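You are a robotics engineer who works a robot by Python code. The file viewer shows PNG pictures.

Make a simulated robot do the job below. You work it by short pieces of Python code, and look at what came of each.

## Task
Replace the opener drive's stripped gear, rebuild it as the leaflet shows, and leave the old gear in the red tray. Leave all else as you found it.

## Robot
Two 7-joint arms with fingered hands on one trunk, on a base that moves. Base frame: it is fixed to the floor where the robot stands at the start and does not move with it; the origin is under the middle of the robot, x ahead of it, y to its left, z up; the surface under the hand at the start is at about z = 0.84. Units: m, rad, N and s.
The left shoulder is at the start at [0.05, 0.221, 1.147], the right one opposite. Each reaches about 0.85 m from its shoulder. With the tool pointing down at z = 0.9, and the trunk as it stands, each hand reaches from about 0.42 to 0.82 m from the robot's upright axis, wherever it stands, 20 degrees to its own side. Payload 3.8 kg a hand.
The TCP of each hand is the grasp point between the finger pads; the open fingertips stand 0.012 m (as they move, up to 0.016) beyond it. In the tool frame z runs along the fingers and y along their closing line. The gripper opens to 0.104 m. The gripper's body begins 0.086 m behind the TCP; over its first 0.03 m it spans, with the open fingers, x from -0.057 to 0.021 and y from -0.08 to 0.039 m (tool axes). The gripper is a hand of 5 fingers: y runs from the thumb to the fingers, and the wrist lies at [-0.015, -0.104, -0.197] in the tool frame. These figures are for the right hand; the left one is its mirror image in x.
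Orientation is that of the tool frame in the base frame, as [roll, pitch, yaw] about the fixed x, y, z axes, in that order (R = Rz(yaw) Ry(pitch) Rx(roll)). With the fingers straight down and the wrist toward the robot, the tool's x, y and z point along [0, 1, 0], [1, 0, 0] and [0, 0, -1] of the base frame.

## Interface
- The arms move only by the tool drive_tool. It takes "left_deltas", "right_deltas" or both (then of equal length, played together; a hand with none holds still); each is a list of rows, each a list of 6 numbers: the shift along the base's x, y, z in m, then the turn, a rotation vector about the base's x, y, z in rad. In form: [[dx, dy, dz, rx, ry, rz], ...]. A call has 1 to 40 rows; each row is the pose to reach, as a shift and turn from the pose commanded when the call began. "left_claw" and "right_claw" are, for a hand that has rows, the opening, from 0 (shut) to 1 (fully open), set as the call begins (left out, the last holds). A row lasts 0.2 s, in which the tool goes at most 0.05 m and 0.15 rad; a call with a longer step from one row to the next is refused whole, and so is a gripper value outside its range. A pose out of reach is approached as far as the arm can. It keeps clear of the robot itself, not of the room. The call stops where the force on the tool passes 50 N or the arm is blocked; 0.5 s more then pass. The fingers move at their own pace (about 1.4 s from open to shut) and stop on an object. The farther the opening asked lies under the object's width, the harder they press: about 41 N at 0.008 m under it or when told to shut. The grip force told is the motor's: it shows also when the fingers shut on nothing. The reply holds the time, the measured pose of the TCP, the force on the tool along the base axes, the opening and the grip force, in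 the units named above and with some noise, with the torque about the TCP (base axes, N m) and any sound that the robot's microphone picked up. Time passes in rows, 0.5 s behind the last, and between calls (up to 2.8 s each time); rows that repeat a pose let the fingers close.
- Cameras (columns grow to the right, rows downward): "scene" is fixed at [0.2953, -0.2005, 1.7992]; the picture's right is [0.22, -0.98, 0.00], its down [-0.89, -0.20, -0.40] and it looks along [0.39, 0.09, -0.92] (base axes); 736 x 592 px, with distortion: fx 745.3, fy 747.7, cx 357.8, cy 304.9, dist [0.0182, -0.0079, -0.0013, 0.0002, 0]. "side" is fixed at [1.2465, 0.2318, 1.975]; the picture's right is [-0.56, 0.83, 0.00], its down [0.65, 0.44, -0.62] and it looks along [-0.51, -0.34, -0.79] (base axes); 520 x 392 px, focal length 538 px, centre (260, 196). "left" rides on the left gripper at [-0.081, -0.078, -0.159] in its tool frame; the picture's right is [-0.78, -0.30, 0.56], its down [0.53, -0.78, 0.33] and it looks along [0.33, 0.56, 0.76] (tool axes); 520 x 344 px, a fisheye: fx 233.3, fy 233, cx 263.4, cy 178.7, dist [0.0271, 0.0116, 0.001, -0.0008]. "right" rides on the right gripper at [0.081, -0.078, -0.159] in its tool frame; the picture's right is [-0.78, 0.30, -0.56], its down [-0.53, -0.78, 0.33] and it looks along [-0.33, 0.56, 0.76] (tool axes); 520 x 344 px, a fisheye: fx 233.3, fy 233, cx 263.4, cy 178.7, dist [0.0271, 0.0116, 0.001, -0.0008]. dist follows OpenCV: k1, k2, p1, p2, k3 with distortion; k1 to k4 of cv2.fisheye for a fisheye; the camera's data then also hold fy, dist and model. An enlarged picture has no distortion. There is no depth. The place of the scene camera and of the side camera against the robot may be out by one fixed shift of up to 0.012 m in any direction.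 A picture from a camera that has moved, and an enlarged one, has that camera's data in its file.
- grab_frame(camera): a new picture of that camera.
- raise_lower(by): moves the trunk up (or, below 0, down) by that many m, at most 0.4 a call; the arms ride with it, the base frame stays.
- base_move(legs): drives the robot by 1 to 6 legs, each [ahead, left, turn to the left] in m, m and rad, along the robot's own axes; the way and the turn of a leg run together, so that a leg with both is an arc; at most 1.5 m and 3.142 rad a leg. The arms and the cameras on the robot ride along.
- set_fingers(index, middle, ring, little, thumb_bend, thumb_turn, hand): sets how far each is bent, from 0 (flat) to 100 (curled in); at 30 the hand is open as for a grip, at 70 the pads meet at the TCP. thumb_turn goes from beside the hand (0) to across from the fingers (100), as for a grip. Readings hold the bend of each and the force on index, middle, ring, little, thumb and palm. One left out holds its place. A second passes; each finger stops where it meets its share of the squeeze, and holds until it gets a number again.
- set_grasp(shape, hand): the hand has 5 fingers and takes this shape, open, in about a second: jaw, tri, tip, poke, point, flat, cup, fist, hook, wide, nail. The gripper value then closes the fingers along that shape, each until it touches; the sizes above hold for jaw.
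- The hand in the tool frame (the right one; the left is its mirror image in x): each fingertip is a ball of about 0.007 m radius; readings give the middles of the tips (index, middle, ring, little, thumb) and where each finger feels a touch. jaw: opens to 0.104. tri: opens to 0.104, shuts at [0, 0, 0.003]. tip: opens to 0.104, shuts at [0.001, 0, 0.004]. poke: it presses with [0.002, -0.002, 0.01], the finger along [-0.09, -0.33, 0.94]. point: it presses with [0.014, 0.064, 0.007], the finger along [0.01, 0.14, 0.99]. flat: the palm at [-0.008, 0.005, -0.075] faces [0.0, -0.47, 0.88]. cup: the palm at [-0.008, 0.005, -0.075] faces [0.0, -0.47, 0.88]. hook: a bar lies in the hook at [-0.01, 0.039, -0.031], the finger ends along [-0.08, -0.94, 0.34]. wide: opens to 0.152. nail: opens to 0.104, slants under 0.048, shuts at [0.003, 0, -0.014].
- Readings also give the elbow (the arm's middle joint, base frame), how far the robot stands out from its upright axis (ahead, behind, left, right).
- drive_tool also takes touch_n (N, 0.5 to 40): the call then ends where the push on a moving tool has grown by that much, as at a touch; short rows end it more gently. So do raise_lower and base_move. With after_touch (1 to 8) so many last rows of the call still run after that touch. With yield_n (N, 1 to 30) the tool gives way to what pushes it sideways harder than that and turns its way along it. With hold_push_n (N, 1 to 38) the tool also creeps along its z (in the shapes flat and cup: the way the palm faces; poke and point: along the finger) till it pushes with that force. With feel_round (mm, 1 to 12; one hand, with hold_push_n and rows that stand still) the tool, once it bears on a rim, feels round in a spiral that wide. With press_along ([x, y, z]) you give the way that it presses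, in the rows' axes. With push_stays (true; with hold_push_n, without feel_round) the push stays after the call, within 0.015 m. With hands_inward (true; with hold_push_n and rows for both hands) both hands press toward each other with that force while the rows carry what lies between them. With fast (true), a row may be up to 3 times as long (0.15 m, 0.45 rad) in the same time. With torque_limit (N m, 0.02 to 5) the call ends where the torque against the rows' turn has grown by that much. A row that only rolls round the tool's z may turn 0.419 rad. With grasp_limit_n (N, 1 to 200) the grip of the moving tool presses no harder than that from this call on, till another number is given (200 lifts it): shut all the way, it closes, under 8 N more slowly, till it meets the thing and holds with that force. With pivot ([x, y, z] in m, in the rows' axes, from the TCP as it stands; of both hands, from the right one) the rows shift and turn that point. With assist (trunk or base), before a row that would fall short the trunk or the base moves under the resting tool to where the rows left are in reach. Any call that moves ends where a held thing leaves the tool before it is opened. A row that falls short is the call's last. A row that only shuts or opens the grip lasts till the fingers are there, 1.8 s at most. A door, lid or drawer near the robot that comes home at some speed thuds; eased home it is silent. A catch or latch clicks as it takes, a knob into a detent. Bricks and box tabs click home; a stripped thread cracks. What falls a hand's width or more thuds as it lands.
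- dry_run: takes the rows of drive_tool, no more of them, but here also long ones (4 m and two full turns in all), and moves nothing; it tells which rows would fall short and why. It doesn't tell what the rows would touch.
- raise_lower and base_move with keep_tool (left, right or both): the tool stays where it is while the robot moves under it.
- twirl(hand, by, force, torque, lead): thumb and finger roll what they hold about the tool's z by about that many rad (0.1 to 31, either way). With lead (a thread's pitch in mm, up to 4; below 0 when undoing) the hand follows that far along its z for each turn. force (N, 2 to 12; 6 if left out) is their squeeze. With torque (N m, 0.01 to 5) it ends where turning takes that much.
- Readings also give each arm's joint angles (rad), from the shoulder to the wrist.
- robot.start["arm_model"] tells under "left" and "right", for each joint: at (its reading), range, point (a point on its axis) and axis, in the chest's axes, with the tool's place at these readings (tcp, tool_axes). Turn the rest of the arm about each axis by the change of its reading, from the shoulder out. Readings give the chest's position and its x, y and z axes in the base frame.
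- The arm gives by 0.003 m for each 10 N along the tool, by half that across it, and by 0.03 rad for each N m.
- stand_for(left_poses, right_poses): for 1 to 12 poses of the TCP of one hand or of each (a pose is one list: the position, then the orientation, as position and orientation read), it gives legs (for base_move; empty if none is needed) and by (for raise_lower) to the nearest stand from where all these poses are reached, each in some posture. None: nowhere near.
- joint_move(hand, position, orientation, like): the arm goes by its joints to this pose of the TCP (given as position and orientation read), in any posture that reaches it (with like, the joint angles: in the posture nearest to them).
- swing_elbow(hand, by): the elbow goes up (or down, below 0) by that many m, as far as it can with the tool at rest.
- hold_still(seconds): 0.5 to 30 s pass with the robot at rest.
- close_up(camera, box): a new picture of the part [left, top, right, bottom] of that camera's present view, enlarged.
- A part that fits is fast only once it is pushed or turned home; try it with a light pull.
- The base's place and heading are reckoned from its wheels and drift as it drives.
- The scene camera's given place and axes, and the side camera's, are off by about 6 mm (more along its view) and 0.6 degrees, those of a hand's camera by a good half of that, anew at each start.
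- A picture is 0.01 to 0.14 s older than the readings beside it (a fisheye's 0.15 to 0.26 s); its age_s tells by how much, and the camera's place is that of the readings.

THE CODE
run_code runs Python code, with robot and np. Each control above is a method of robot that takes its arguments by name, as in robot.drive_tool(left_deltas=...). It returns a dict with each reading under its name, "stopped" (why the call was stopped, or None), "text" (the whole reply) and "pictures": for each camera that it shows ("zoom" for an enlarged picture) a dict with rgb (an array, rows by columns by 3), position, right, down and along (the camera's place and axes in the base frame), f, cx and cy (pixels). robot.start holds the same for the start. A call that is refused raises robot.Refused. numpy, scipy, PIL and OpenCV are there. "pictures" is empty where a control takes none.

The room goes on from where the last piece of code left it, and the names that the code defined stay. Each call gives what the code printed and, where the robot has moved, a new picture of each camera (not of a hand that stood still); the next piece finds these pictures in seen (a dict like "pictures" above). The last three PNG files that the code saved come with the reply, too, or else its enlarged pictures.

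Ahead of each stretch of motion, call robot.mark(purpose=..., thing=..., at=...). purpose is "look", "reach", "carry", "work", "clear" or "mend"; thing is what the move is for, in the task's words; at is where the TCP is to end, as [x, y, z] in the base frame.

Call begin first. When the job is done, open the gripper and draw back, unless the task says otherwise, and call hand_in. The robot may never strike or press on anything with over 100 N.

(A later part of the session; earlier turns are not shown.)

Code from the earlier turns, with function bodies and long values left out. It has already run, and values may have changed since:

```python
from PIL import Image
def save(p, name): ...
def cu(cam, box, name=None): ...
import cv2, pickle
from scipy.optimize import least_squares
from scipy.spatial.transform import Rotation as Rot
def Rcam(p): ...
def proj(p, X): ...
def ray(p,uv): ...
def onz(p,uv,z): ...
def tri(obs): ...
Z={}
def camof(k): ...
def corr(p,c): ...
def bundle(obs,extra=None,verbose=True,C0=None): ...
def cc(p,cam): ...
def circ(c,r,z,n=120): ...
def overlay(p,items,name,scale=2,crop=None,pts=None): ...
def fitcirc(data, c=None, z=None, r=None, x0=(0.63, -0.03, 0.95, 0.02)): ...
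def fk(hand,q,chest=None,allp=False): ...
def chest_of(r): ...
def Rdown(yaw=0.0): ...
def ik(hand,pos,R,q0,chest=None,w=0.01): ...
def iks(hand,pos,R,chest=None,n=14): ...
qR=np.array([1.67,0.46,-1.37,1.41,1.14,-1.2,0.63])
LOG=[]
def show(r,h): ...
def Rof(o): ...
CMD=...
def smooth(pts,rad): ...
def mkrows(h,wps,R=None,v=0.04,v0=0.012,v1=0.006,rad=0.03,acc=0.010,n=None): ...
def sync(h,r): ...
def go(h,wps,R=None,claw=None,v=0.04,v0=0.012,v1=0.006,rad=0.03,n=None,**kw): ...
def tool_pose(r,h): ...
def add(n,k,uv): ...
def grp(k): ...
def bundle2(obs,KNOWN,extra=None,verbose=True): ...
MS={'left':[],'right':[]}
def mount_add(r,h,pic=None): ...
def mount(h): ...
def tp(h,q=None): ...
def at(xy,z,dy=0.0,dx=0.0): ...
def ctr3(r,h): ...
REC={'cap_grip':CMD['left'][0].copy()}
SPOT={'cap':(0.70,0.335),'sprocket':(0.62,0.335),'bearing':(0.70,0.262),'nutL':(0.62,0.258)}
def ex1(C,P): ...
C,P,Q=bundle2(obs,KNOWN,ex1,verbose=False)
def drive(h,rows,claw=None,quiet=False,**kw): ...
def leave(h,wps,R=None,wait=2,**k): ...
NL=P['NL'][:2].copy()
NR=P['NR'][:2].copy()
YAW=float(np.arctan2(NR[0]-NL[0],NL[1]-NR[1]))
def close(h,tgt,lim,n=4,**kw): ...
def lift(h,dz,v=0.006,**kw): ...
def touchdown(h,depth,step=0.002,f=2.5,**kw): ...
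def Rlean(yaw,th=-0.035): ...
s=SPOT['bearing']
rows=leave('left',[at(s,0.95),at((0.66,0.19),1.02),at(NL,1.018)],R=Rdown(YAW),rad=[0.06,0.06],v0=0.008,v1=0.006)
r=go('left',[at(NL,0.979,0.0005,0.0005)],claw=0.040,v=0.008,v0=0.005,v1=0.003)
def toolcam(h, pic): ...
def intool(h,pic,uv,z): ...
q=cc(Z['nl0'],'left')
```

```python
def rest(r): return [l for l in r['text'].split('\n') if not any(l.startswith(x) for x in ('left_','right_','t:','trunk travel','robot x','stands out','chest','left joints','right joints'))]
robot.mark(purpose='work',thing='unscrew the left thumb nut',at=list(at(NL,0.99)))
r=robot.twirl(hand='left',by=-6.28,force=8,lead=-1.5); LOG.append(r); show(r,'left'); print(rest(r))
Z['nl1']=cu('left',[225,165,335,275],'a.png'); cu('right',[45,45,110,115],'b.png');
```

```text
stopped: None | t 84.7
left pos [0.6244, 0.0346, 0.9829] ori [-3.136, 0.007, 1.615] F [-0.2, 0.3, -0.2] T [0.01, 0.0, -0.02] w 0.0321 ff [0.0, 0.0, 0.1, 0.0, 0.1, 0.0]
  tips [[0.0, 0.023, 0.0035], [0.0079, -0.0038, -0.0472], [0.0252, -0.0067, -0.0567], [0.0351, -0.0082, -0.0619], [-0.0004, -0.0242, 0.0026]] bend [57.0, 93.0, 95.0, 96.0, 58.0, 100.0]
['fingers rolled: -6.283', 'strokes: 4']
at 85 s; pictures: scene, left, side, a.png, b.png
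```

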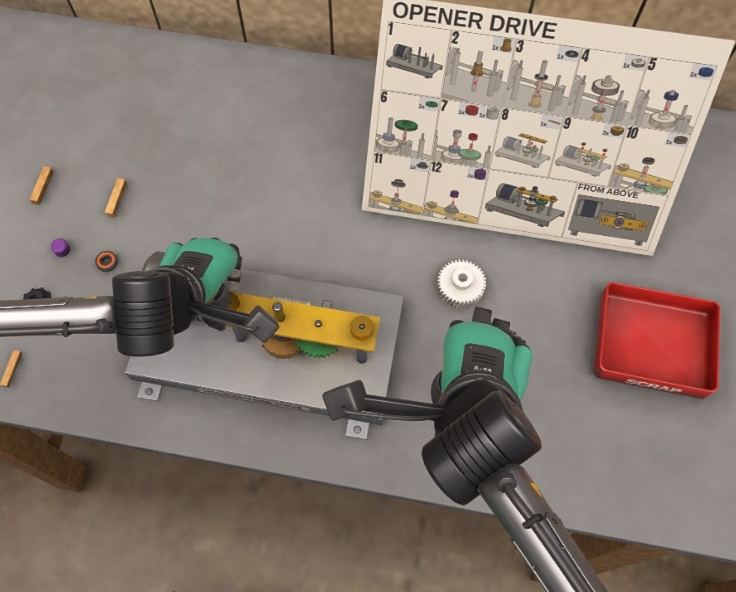

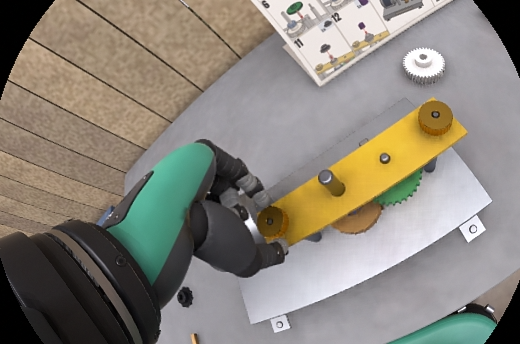

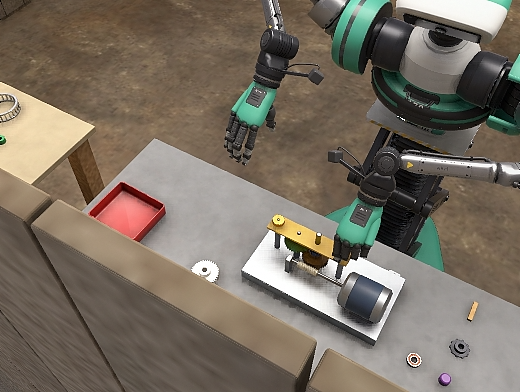

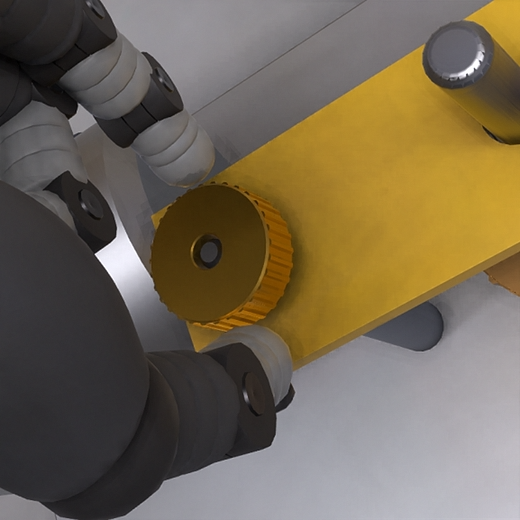

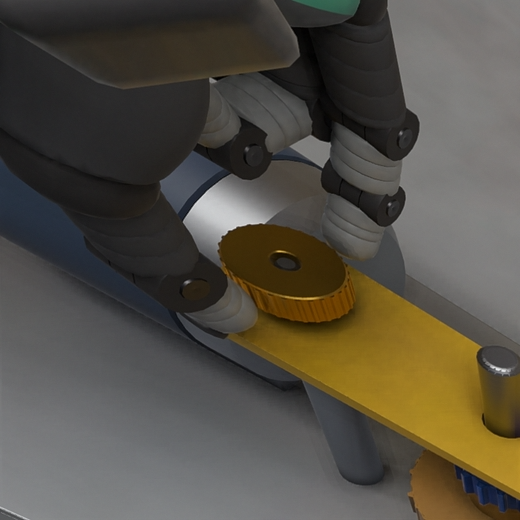

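```python
Z['r10']=cu('right',[70,40,150,125])
a=np.asarray(Z['r7']['rgb'])[160:320,0:200]; b=np.asarray(Z['r10']['rgb'])[160:320,0:200]
Image.fromarray(cv2.resize(np.vstack([a,b]).astype(np.uint8),None,fx=3,fy=3,interpolation=cv2.INTER_CUBIC)).save('a.png')
print(proj(cc(Z['r10'],'right'),[at(NL,0.980),at(NL,0.981)]), proj(cc(Z['r7'],'right'),[at(NL,0.980)]))
a=np.asarray(Z['nl0']['rgb'])[160:340,130:310]; b=np.asarray(Z['nl1']['rgb'])[160:340,130:310]
Image.fromarray(cv2.resize(np.hstack([a,b]).astype(np.uint8),None,fx=3,fy=3,interpolation=cv2.INTER_CUBIC)).save('b.png')
print(proj(cc(Z['nl1'],'left'),[at(NL,0.980),at(NL,0.981)]), r['left_joint angles'])
```

```text
[[ 85.7877 219.8285]
 [ 84.7854 217.113 ]] [[ 92.7597 219.1066]]
[[209.5051 249.963 ]
 [206.7945 248.9971]] [1.984, 0.534, -1.78, 1.812, 1.147, -1.3, 1.417]
at 85 s; pictures: a.png, b.png
```

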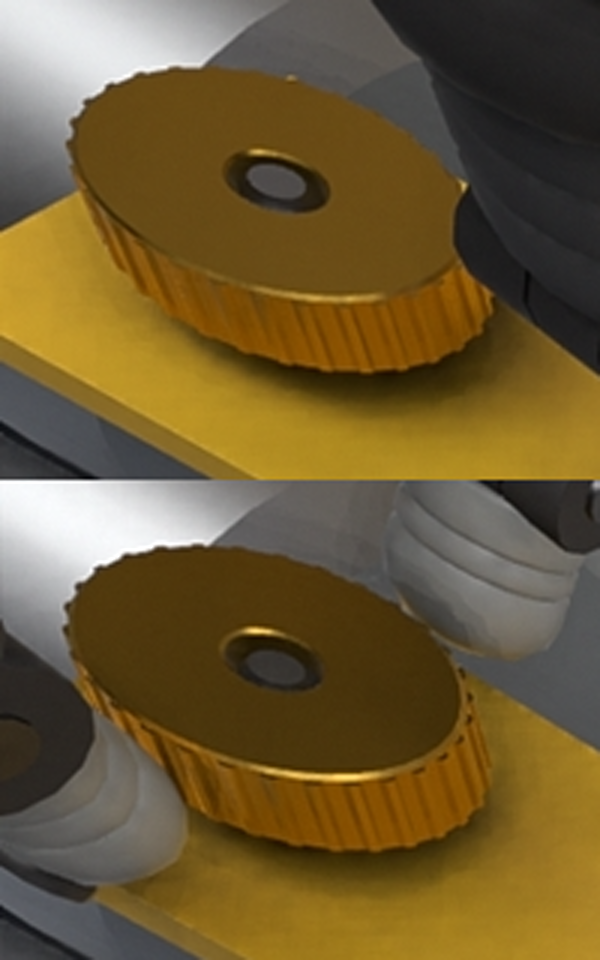

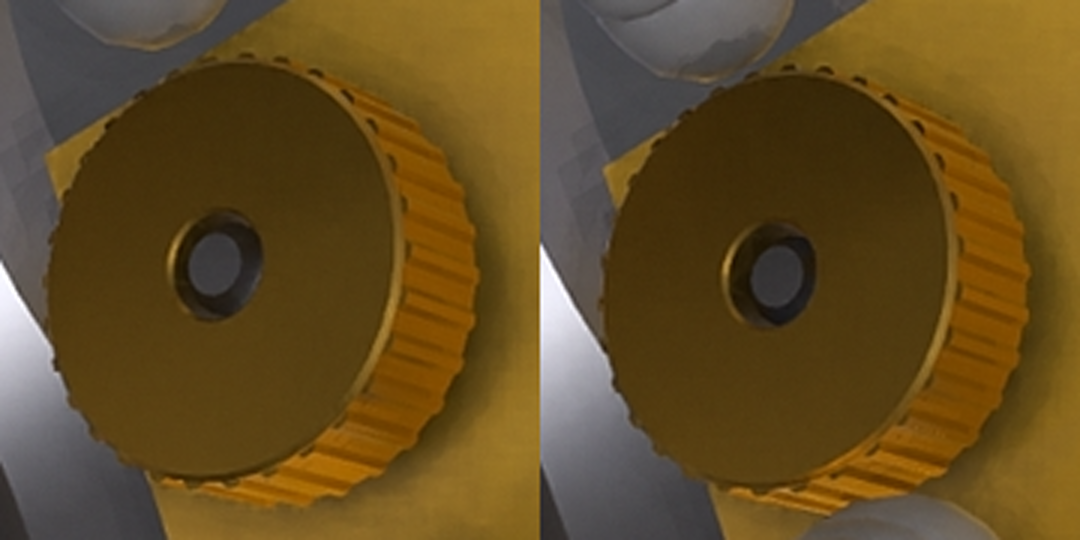

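```python
import time
t0=time.time()
sync('left',r)
r=go('left',[at(NL,0.9795,0.0005,0.0005)],R=Rdown(YAW),quiet=True)
r=robot.twirl(hand='left',by=-12.57,force=7,lead=-1.0); LOG.append(r); show(r,'left'); print(rest(r), time.time()-t0)
Z['nl2']=cu('left',[225,165,335,275],'a.png'); Z['r11']=cu('right',[70,40,150,125],'b.png');
```

```text
stopped: None | t 146.7
left pos [0.6246, 0.0341, 0.9833] ori [3.133, 0.007, 1.623] F [0.1, -1.5, -0.3] T [-0.02, -0.04, 0.0] w 0.0316 ff [0.0, 0.0, 0.0, 0.1, 0.0, 0.0]
  tips [[-0.0001, 0.024, 0.004], [0.0094, -0.0046, -0.047], [0.0254, -0.0072, -0.0559], [0.0351, -0.0082, -0.0619], [-0.0008, -0.0257, 0.0027]] bend [56.0, 93.0, 95.0, 96.0, 57.0, 100.0]
['fingers rolled: -12.566', 'strokes: 6'] 137.85128378868103
at 147 s; pictures: scene, side, a.png, b.png
```

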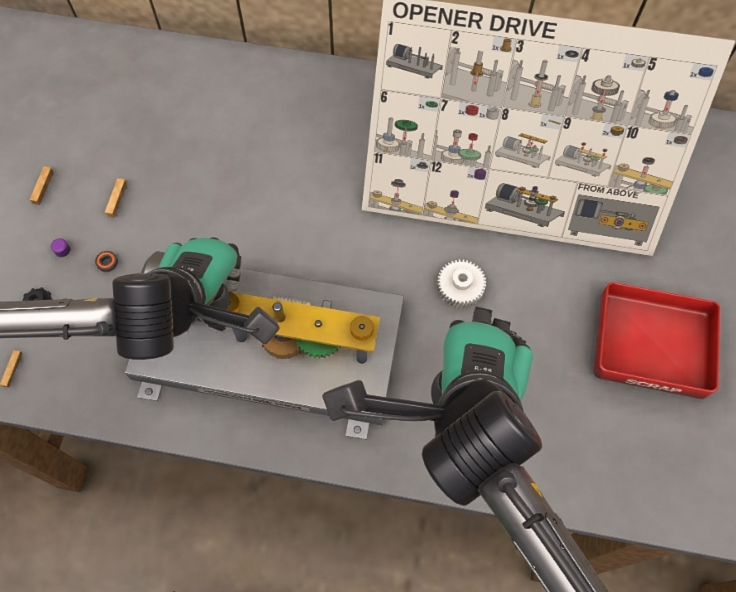

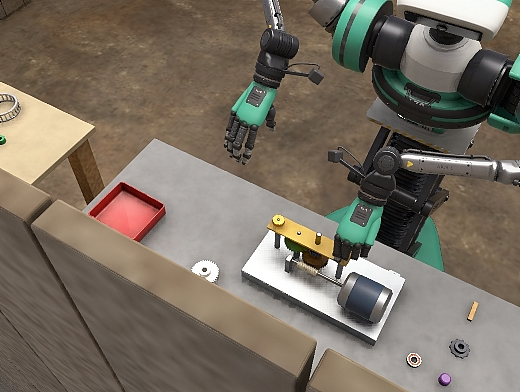

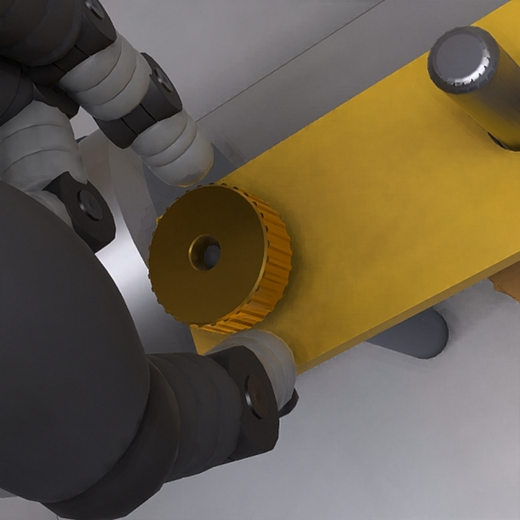

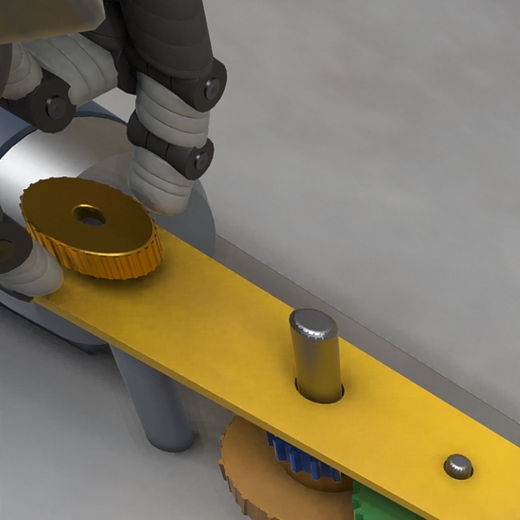

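```python
t0=time.time(); sync('left',r)
r=go('left',[at(NL,0.9815,0.0005,0.0005)],R=Rdown(YAW),quiet=True)
r=robot.twirl(hand='left',by=-31,force=7,lead=-0.9); LOG.append(r); show(r,'left'); print(rest(r), time.time()-t0)
Z['nl3']=cu('left',[225,165,335,275],'a.png'); Z['r12']=cu('right',[70,40,150,125],'b.png');
```

```text
stopped: it has come off its thread and is still held | t 180.5
left pos [0.6241, 0.0329, 0.9883] ori [3.132, 0.0, -2.915] F [-1.0, -0.5, -0.3] T [0.07, 0.0, 0.01] w 0.0203 ff [6.5, 0.1, 0.0, 0.0, 6.4, 0.0]
  tips [[0.0, 0.0182, 0.0042], [0.0081, -0.0025, -0.0584], [0.0257, -0.004, -0.0661], [0.0369, -0.0062, -0.071], [-0.0003, -0.0181, 0.0039]] bend [60.0, 100.0, 100.0, 100.0, 62.0, 100.0]
['fingers rolled: -8.029', 'strokes: 4', 'stopped: it has come off its thread and is still held'] 80.58225345611572
at 181 s; pictures: scene, left, side, a.png, b.png
```

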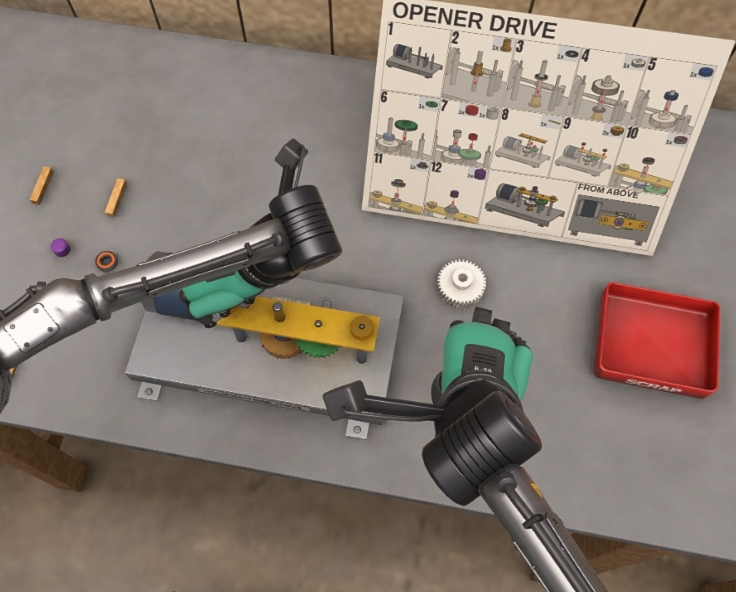

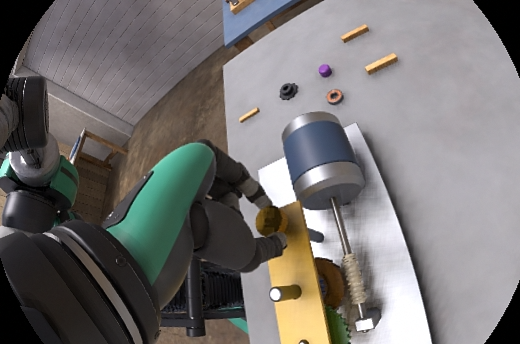

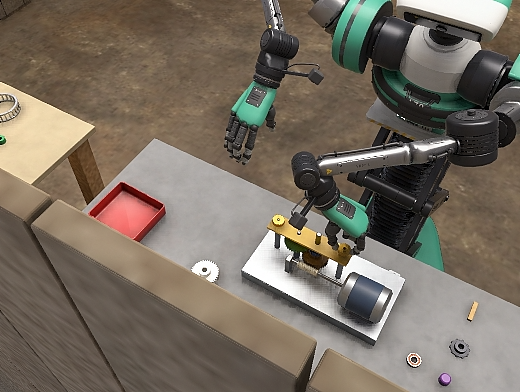

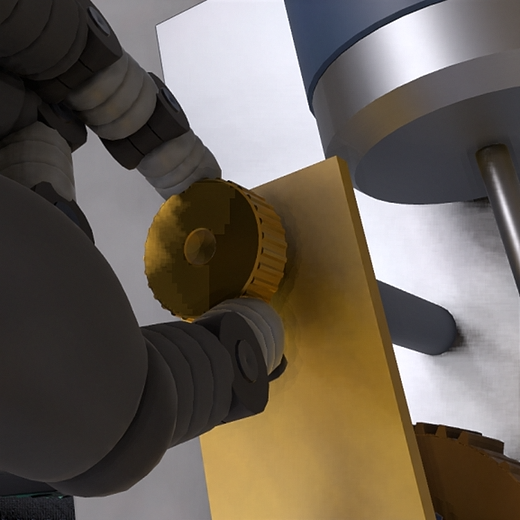

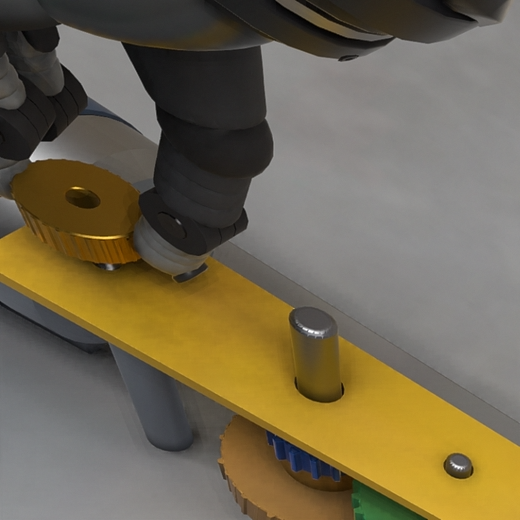

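```python
sync('left',r)
s=SPOT['nutL']
robot.mark(purpose='carry',thing='left thumb nut to the table',at=list(at(s,0.854)))
r=lift('left',0.02,v=0.006)
Z['nl4']=cu('left',[225,165,335,275],'a.png')
def mkrows2(h,wps,R,frac=0.7,w=0.12,**k):
    # as mkrows, but the turn is done within the first part of the way
    rv=Rot.from_matrix(R@CMD[h][1].T).as_rotvec()
    n=int(np.ceil(np.linalg.norm(rv)/w*1.25/frac))
    rows=mkrows(h,wps,None,n=n,**k); N=len(rows); K=max(1,int(round(N*frac)))
    sp=np.minimum(1,np.minimum((np.arange(K)+1)/3,(K-np.arange(K))/3)); f=np.r_[np.cumsum(sp)/sp.sum(),np.ones(N-K)]
    return [r_[:3]+[float(x) for x in rv*ff] for r_,ff in zip(rows,f)]
rows=mkrows2('left',[at((0.62,0.12),1.02),at((0.62,0.24),1.01),at(s,0.93),at(s,0.861)],Rdown(YAW),frac=0.7,rad=0.05,v1=0.003)
print(len(rows),robot.dry_run(left_deltas=rows)['text'])
```

```text
stopped: None | t 182.0
left pos [0.6246, 0.0314, 1.0099] ori [3.132, 0.0, -2.914] F [-0.6, 0.0, -0.8] T [-0.03, 0.03, 0.0] w 0.0213 ff [10.0, 0.1, 0.1, 0.0, 10.1, 0.1]
  tips [[-0.0011, 0.0179, 0.0037], [0.0081, -0.0025, -0.0584], [0.0257, -0.004, -0.0661], [0.0369, -0.0062, -0.071], [-0.0003, -0.0181, 0.0039]] bend [62.0, 100.0, 100.0, 100.0, 62.0, 100.0]
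  cmd [0.6241 0.0329 1.0083] q [2.058, -0.122, -2.042, 0.869, 1.854, -2.014, 2.615] touch [[-0.0013, 0.0138, 0.0047], None, None, None, [0.0, -0.0122, 0.0026]] meanF None grip 10.4
27 every row is in reach
left fingertips at the last pose, as now bent (base frame): [[0.638, 0.259, 0.858], [0.618, 0.267, 0.92], [0.615, 0.283, 0.928], [0.613, 0.295, 0.933], [0.602, 0.258, 0.859]]
at 182 s; pictures: scene, left, side, a.png
```

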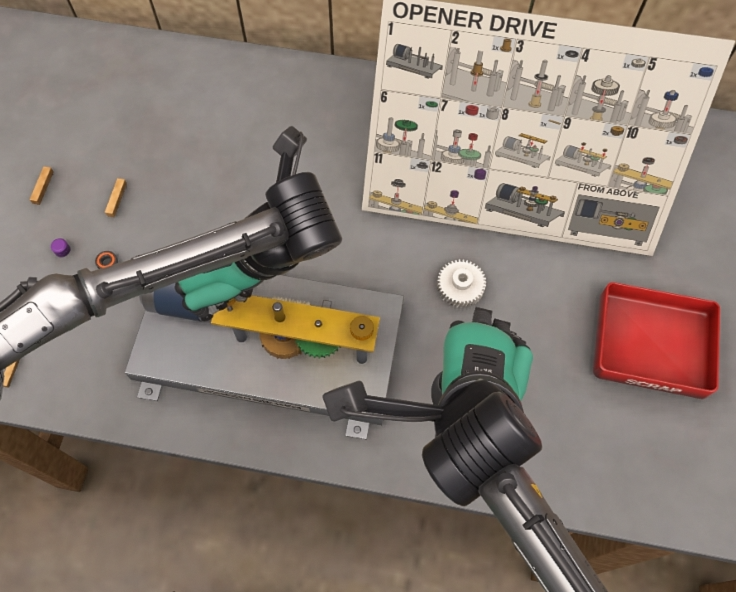

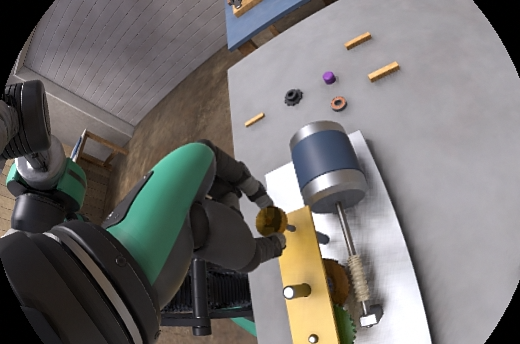

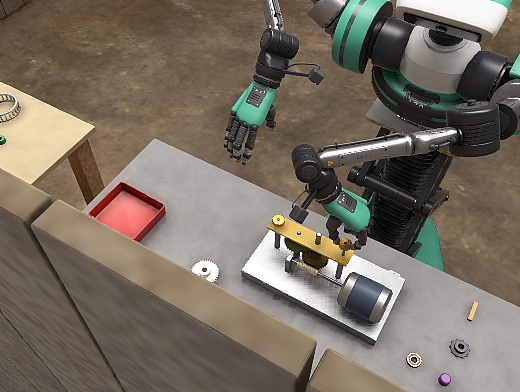

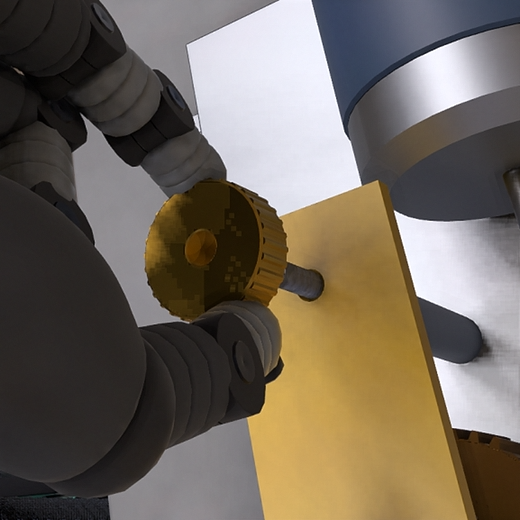

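```python
r=drive('left',rows,quiet=True)
r=touchdown('left',0.014)
print(tp('left')[0])
Z['nl5']=cu('left',[225,165,335,275],'a.png'); Z['r13']=cu('right',[55,60,110,120],'b.png');
```

```text
stopped: stopped in row 6 (left hand): the force on the tool changed by as much as was asked; the commanded pose now lies on the row's line, as far along as the tool got | t 189.5
left pos [0.6214, 0.2584, 0.8545] ori [3.138, -0.001, 1.623] F [0.6, -0.4, 0.1] T [-0.03, 0.0, 0.01] w 0.0195 ff [9.8, 0.0, 0.0, 0.0, 9.5, 0.0]
  tips [[0.0003, 0.0176, 0.0039], [0.0081, -0.0025, -0.0584], [0.0257, -0.004, -0.0661], [0.0369, -0.0062, -0.071], [-0.0003, -0.0181, 0.0039]] bend [61.0, 100.0, 100.0, 100.0, 63.0, 100.0]
  cmd [0.62   0.258  0.8545] q [1.957, 1.1, -2.143, 1.943, 0.894, -0.86, 1.218] touch [[-0.0005, 0.014, 0.0038], None, None, None, [0.0001, -0.0121, 0.0026]] meanF None grip 10.0
[0.6203 0.2577 0.854 ]
at 190 s; pictures: scene, left, side, a.png, b.png
```

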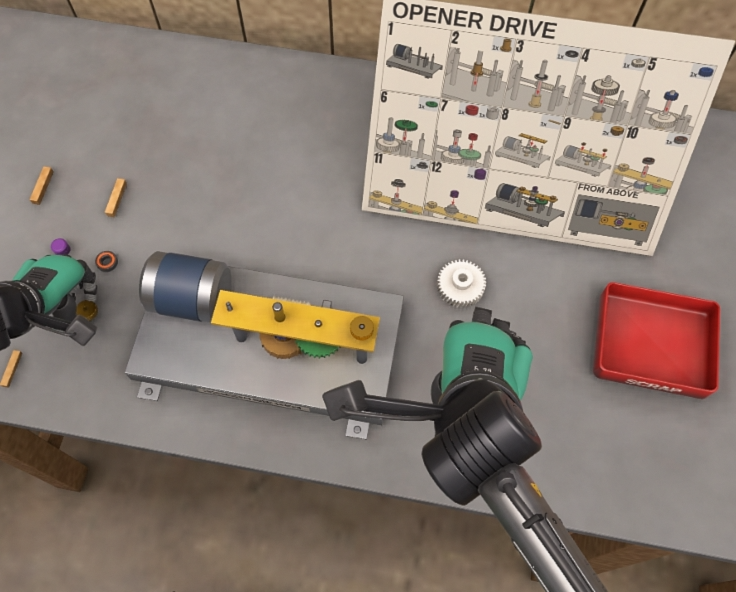

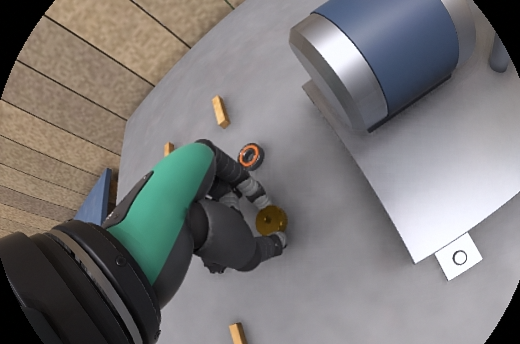

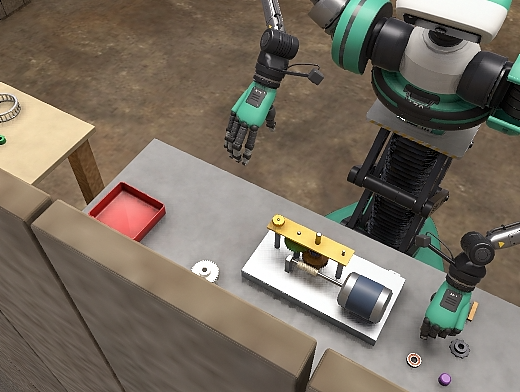

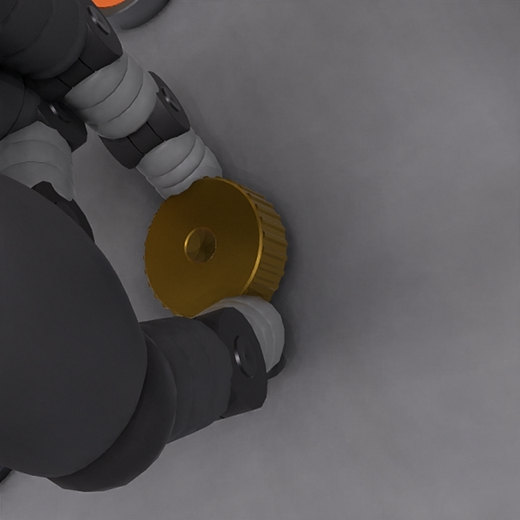

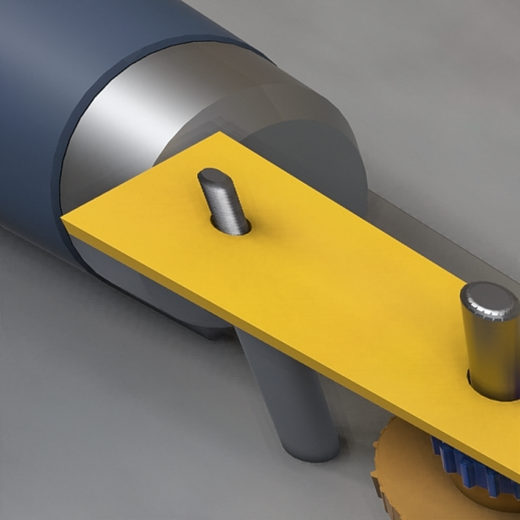

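```python
REC['nutL_park']=CMD['left'][0].copy()
s=SPOT['nutL']
robot.mark(purpose='clear',thing='left thumb nut',at=list(at((0.62,0.24),1.01)))
r=drive('left',leave('left',[at(s,0.97),at((0.62,0.24),1.01)],rad=0.04,v0=0.008),claw=0.045)
CH=chest_of(r)
q0=np.array(r['right_joint angles'])
tgt=at(NR,1.06)
print(robot.dry_run(right_deltas=[list(tgt-CMD['right'][0])+[0,0,YAW]])['text'])
q1,e,mg=ik('right',tgt,Rdown(YAW),qR); print(q1,e,mg)
for t in np.linspace(0,1,11):
    pp,RR,pts=fk('right',q0+(q1-q0)*t,allp=True); print(round(t,1),pp,RR[:,2],pts[3])
Z['t']=cu('scene',[10,220,132,328],'a.png')
```

```text
stopped: None | t 193.1
left pos [0.6213, 0.2404, 1.0094] ori [3.138, -0.001, 1.623] F [0.1, 0.5, 0.2] T [-0.04, -0.01, -0.02] w 0.0432 ff [0.0, 0.1, 0.1, 0.0, 0.0, 0.1]
  tips [[-0.0005, 0.03, 0.0039], [0.0084, -0.0044, -0.0466], [0.0254, -0.0072, -0.0549], [0.0358, -0.0077, -0.0625], [0.0002, -0.0317, 0.0045]] bend [52.0, 93.0, 95.0, 96.0, 54.0, 100.0]
  cmd [0.62 0.24 1.01] q [2.204, 1.11, -1.965, 1.979, 1.253, -1.143, 1.002] touch None meanF None grip 0.1
every row is in reach
right fingertips at the last pose, as now bent (base frame): [[0.688, -0.119, 1.058], [0.69, -0.136, 1.057], [0.691, -0.153, 1.061], [0.69, -0.168, 1.08], [0.572, -0.131, 1.059]]
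[ 1.9113  0.8171 -1.4935  1.8524  1.2226 -1.3934  1.0105] 1.0257101731648682e-05 0.613779103125262
0.0 [ 0.5462 -0.2413  1.0876] [-0.0002  0.0015 -1.    ] [ 0.1828 -0.4577  1.3131]
0.1 [ 0.5512 -0.2994  1.0984] [ 0.0464  0.08   -0.9957] [ 0.1531 -0.4808  1.2826]
0.2 [ 0.5524 -0.3383  1.0948] [ 0.0781  0.1701 -0.9823] [ 0.1367 -0.498   1.2449]
0.3 [ 0.5563 -0.3551  1.0812] [ 0.0915  0.2618 -0.9608] [ 0.1353 -0.5089  1.205 ]
0.4 [ 0.5657 -0.3497  1.0639] [ 0.0838  0.3423 -0.9358] [ 0.1486 -0.5131  1.1681]
0.5 [ 0.5796 -0.3248  1.0489] [ 0.0555  0.3983 -0.9156] [ 0.1745 -0.5107  1.1393]
0.6 [ 0.595  -0.2858  1.0399] [ 0.0136  0.4169 -0.9089] [ 0.2096 -0.5018  1.1223]
0.7 [ 0.6084 -0.2395  1.0377] [-0.0289  0.3883 -0.9211] [ 0.249  -0.487   1.1196]
0.8 [ 0.6182 -0.1932  1.041 ] [-0.0548  0.3076 -0.9499] [ 0.2878 -0.4669  1.1317]
0.9 [ 0.6252 -0.1542  1.0484] [-0.048   0.1757 -0.9833] [ 0.3211 -0.4422  1.1576]
1.0 [ 0.6319 -0.1279  1.06  ] [ 0. -0. -1.] [ 0.3448 -0.4139  1.1946]
at 193 s; pictures: scene, left, side, a.png
```

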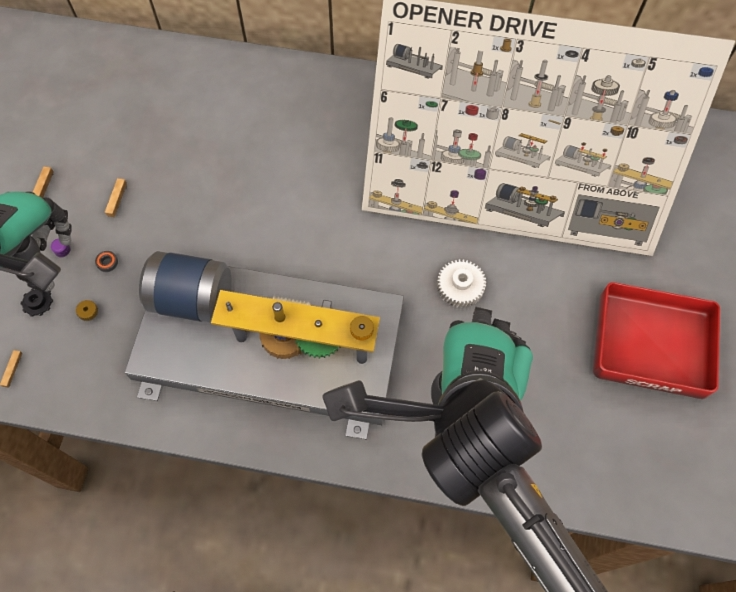

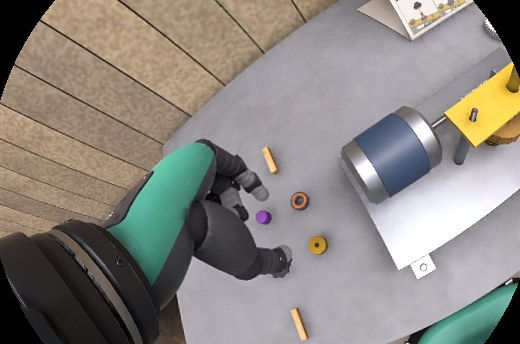

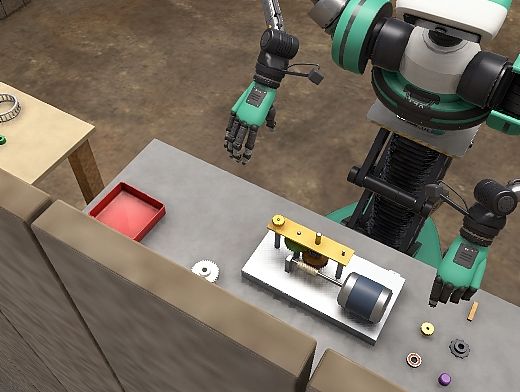

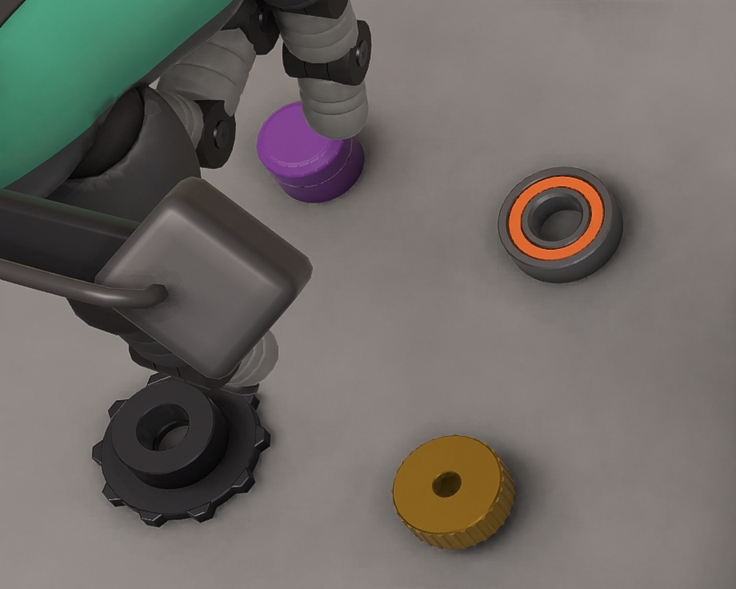

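```python
Z['sc14']=Z['t']
tgt=at(NR,1.04)
q1,e,mg=ik('right',tgt,Rdown(YAW),qR)
robot.mark(purpose='reach',thing='right thumb nut',at=list(at(NR,0.979)))
r=robot.joint_move(hand='right',position=[float(x) for x in tgt],orientation=[float(np.pi),0.0,float(np.pi/2+YAW)],like=[float(x) for x in q1]); LOG.append(r); show(r,'right'); print(rest(r),r['right_joint angles'])
r=robot.set_grasp(shape='tip',hand='right'); LOG.append(r); show(r,'right')
CMD['right']=[tgt.copy(),Rdown(YAW)]
Z['r14']=cu('right',[170,170,290,290],'a.png'); Z['r15']=cu('right',[70,110,200,240],'b.png'); Z['r16']=cu('right',[215,135,305,215],'c.png')
mount_add(r,'right')
print([m[0] for m in MS['right']])
for k in ['r14','r15']: print(k,{n:np.round(proj(cc(Z[k],'right'),P[n])[0],1).tolist() for n in ['NL','NR','ID','MT','PFR','PNR','PFL','PNL']})
```

```text
stopped: None | t 196.8
right pos [0.6338, -0.1276, 1.0413] ori [-3.14, -0.001, 1.618] F [-0.2, -0.4, -0.1] T [0.02, -0.02, -0.01] w 0.1036 ff [0.1, 0.0, 0.0, 0.1, 0.0, 0.0]
  tips [[0.0058, 0.0575, 0.0028], [-0.0115, 0.0587, 0.0046], [-0.0283, 0.0593, -0.0001], [-0.0435, 0.0571, -0.0193], [-0.0003, -0.0594, 0.0018]] bend [30.0, 30.0, 30.0, 30.0, 30.0, 97.0]
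[] [1.789, 0.82, -1.414, 1.871, 1.145, -1.412, 1.009]
stopped: None | t 197.7
right pos [0.634, -0.1275, 1.0413] ori [-3.14, -0.001, 1.618] F [0.4, -0.4, -0.5] T [0.04, 0.0, 0.01] w 0.1031 ff [0.0, 0.0, 0.0, 0.0, 0.0, 0.0]
  tips [[0.0017, 0.0578, 0.0028], [-0.0093, -0.0031, -0.0462], [-0.025, -0.0065, -0.0512], [-0.0372, -0.009, -0.0548], [-0.0003, -0.0594, 0.0018]] bend [31.0, 92.0, 93.0, 92.0, 30.0, 97.0]
[array([ 0.0814, -0.0795, -0.1583]), array([ 0.0813, -0.0803, -0.1585]), array([ 0.081 , -0.0802, -0.1586]), array([ 0.0805, -0.0798, -0.1561])]
r14 {'NL': [-360.7, -127.7], 'NR': [289.2, 232.8], 'ID': [99.2, 144.3], 'MT': [-58.6, 5.0], 'PFR': [342.1, 202.9], 'PNR': [288.1, 344.6], 'PFL': [-363.7, -209.5], 'PNL': [-532.9, -68.4]}
r15 {'NL': [146.4, 157.1], 'NR': [613.2, 416.0], 'ID': [476.7, 352.5], 'MT': [363.4, 252.4], 'PFR': [651.2, 394.6], 'PNR': [612.4, 496.4], 'PFL': [144.2, 98.4], 'PNL': [22.7, 199.7]}
at 198 s; pictures: scene, right, side, a.png, b.png, c.png
```

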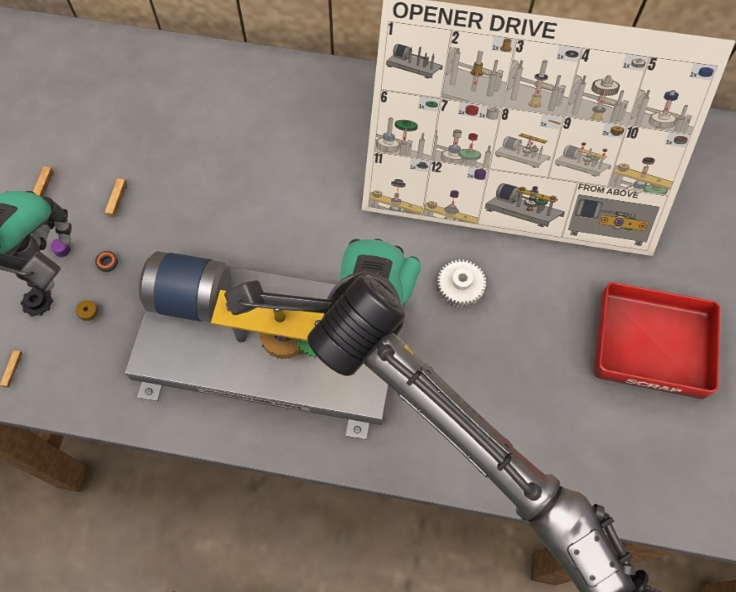

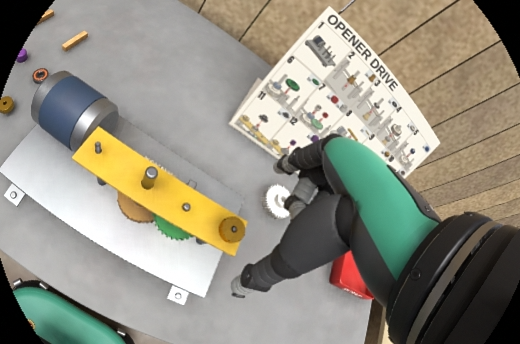

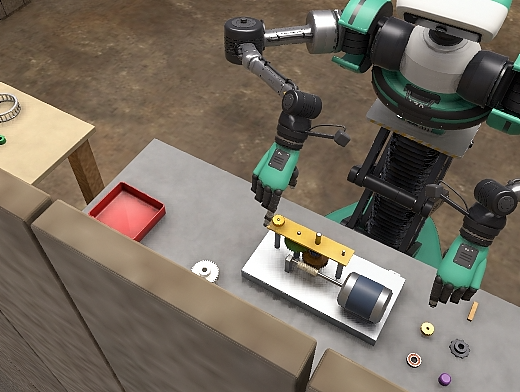

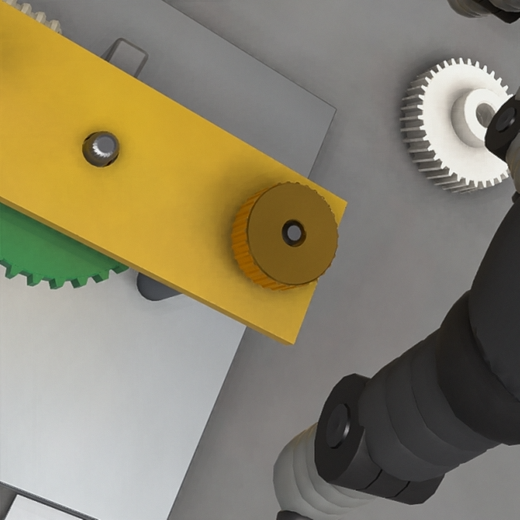

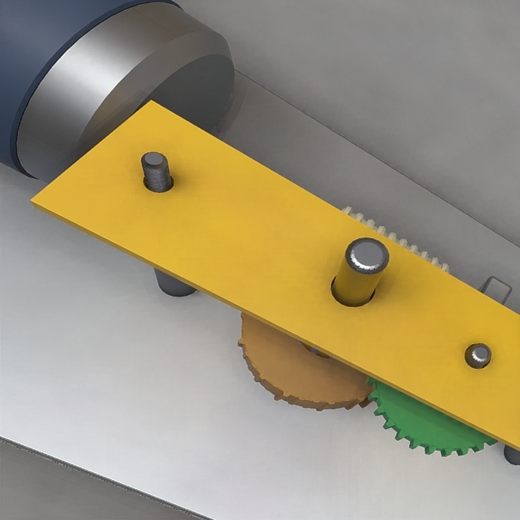

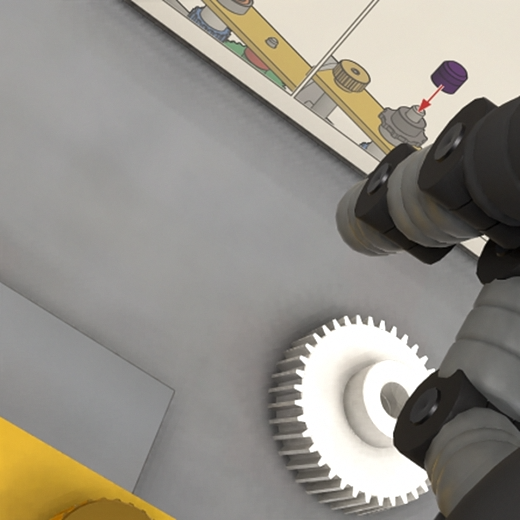

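```python
def pnp(h,data,r=None,sr=0.003,sp=0.003,verbose=True):
    # tool pose from known points seen in hand pictures; data: [(pic,X,uv)]
    p0,R0=CMD[h]
    def pose(v): return p0+v[:3],Rot.from_rotvec(v[3:]).as_matrix()@R0
    def res(v):
        pp,RR=pose(v)
        return np.r_[np.concatenate([(proj(toolcam(h,pic),RR.T@(np.asarray(X)-pp))[0]-uv)/1.0 for pic,X,uv in data]),v[:3]/sp,v[3:]/sr]
    s=least_squares(res,np.zeros(6),x_scale=0.001)
    if verbose: print('pnp pos',pose(s.x)[0],'d',s.x,'res',np.round(s.fun[:-6],1))
    return pose(s.x)
d=[(Z['r14'],P[n],uv) for n,uv in dict(NR=(293,232),ID=(102,145),PFR=(347,203),PNR=(293,343),BFR=(336,107)).items()]+[(Z['r15'],P[n],uv) for n,uv in dict(NL=(153,158),MT=(368,252),ID=(480,353),PFL=(152,100),PNL=(30,201)).items()]
pp,RR=pnp('right',d)
print(mount('right')[0], tp('right')[0], r['right_position'])
r=go('right',[at(NR,0.9785,0.0,-0.001)],claw=0.040,v=0.012,v0=0.005,v1=0.003)
print(tp('right')[0]); mount_add(r,'right')
Z['nr0']=cu('right',[192,165,302,275],'a.png'); Z['r17']=cu('right',[232,172,292,218],'b.png'); cu('side',[240,185,327,250],'c.png');
print(proj(toolcam('right',Z['r17']),r['right_fingertips'][0]),proj(toolcam('right',Z['nr0']),[r['right_fingertips'][0],r['right_fingertips'][4],[0.001,0,-0.001]]))
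```

```text
pnp pos [ 0.6332 -0.1275  1.0398] d [ 0.0013  0.0004 -0.0002  0.0014  0.0038 -0.0014] res [ 0.2  0.   2.2 -1.  -1.2 -0.7 -0.8  0.4  0.1  2.1 -0.1  0.3  0.1  0.8  0.3 -0.7 -1.7 -0.2  0.5 -0.3]
[ 0.081  -0.08   -0.1579] [ 0.634  -0.1284  1.0396] [0.634, -0.1275, 1.0413]
stopped: None | t 199.3
right pos [0.6319, -0.1286, 0.9779] ori [-3.14, -0.001, 1.618] F [-0.4, 0.1, -0.4] T [-0.02, 0.03, 0.03] w 0.0402 ff [0.0, 0.0, 0.0, 0.0, 0.0, 0.1]
  tips [[-0.0004, 0.0277, 0.0043], [-0.0087, -0.0044, -0.0464], [-0.0248, -0.0066, -0.0546], [-0.036, -0.0079, -0.0621], [0.0, -0.0281, 0.0031]] bend [54.0, 93.0, 95.0, 96.0, 54.0, 100.0]
  cmd [ 0.632  -0.1289  0.9785] q [1.705, 0.846, -1.485, 1.911, 1.037, -1.314, 1.07] touch None meanF None grip 0.0
[ 0.6341 -0.1285  0.9784]
[[351.8516 231.9493]] [[382.0211 119.3854]
 [297.8999 372.7235]
 [352.6185 226.8323]]
at 199 s; pictures: scene, right, side, a.png, b.png, c.png
```

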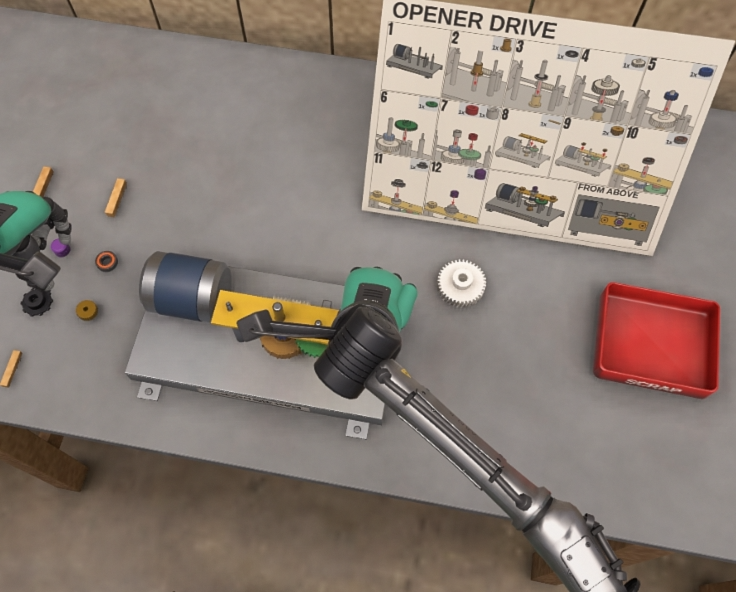

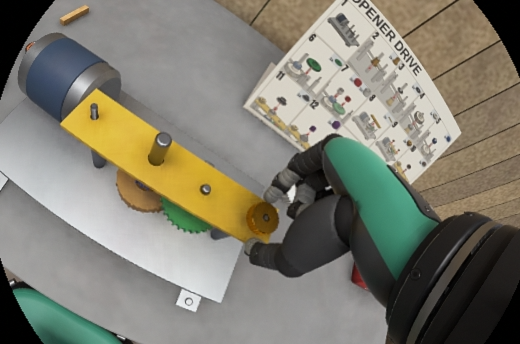

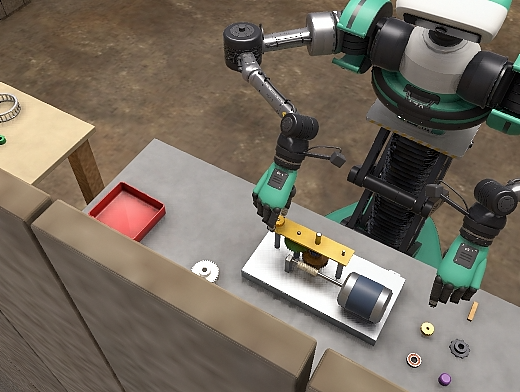

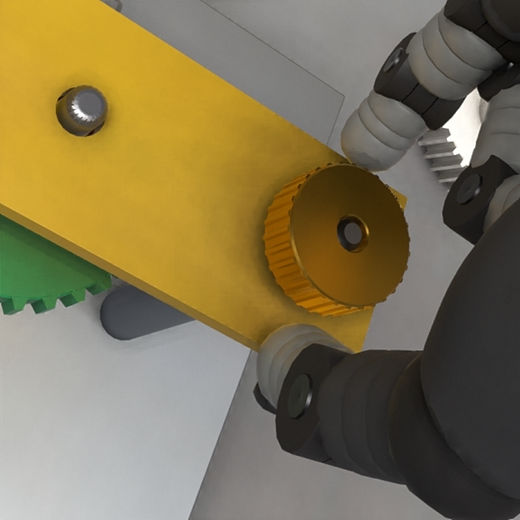

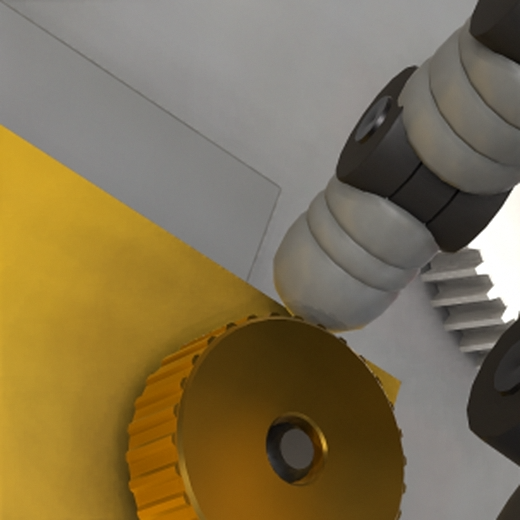

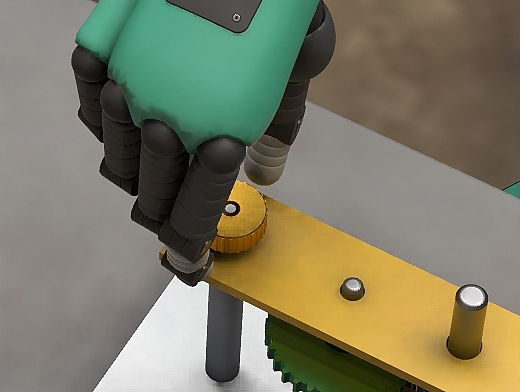

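```python
robot.mark(purpose='work',thing='unscrew the right thumb nut',at=list(at(NR,0.988)))
t0=time.time()
r=robot.twirl(hand='right',by=-31,force=7,lead=-1.0); LOG.append(r); show(r,'right'); print(rest(r), time.time()-t0, r['right_joint angles'])
Z['nr1']=cu('right',[192,165,302,275],'a.png'); cu('side',[240,185,327,250],'b.png');
```

```text
stopped: None | t 264.8
right pos [0.6335, -0.1298, 0.9814] ori [3.132, 0.009, -2.392] F [0.7, -0.5, -0.4] T [0.02, 0.01, 0.01] w 0.033 ff [0.0, 0.1, 0.0, 0.0, 0.0, 0.1]
  tips [[-0.0005, 0.0247, 0.0041], [-0.0091, -0.0043, -0.0481], [-0.0248, -0.0066, -0.0546], [-0.036, -0.0079, -0.0621], [-0.0003, -0.0249, 0.0023]] bend [56.0, 93.0, 95.0, 96.0, 58.0, 100.0]
['fingers rolled: -14.835', 'strokes: 6'] 157.93490052223206 [1.559, 0.377, -1.084, 0.876, 1.85, -1.943, -1.7]
at 265 s; pictures: scene, right, side, a.png, b.png
```

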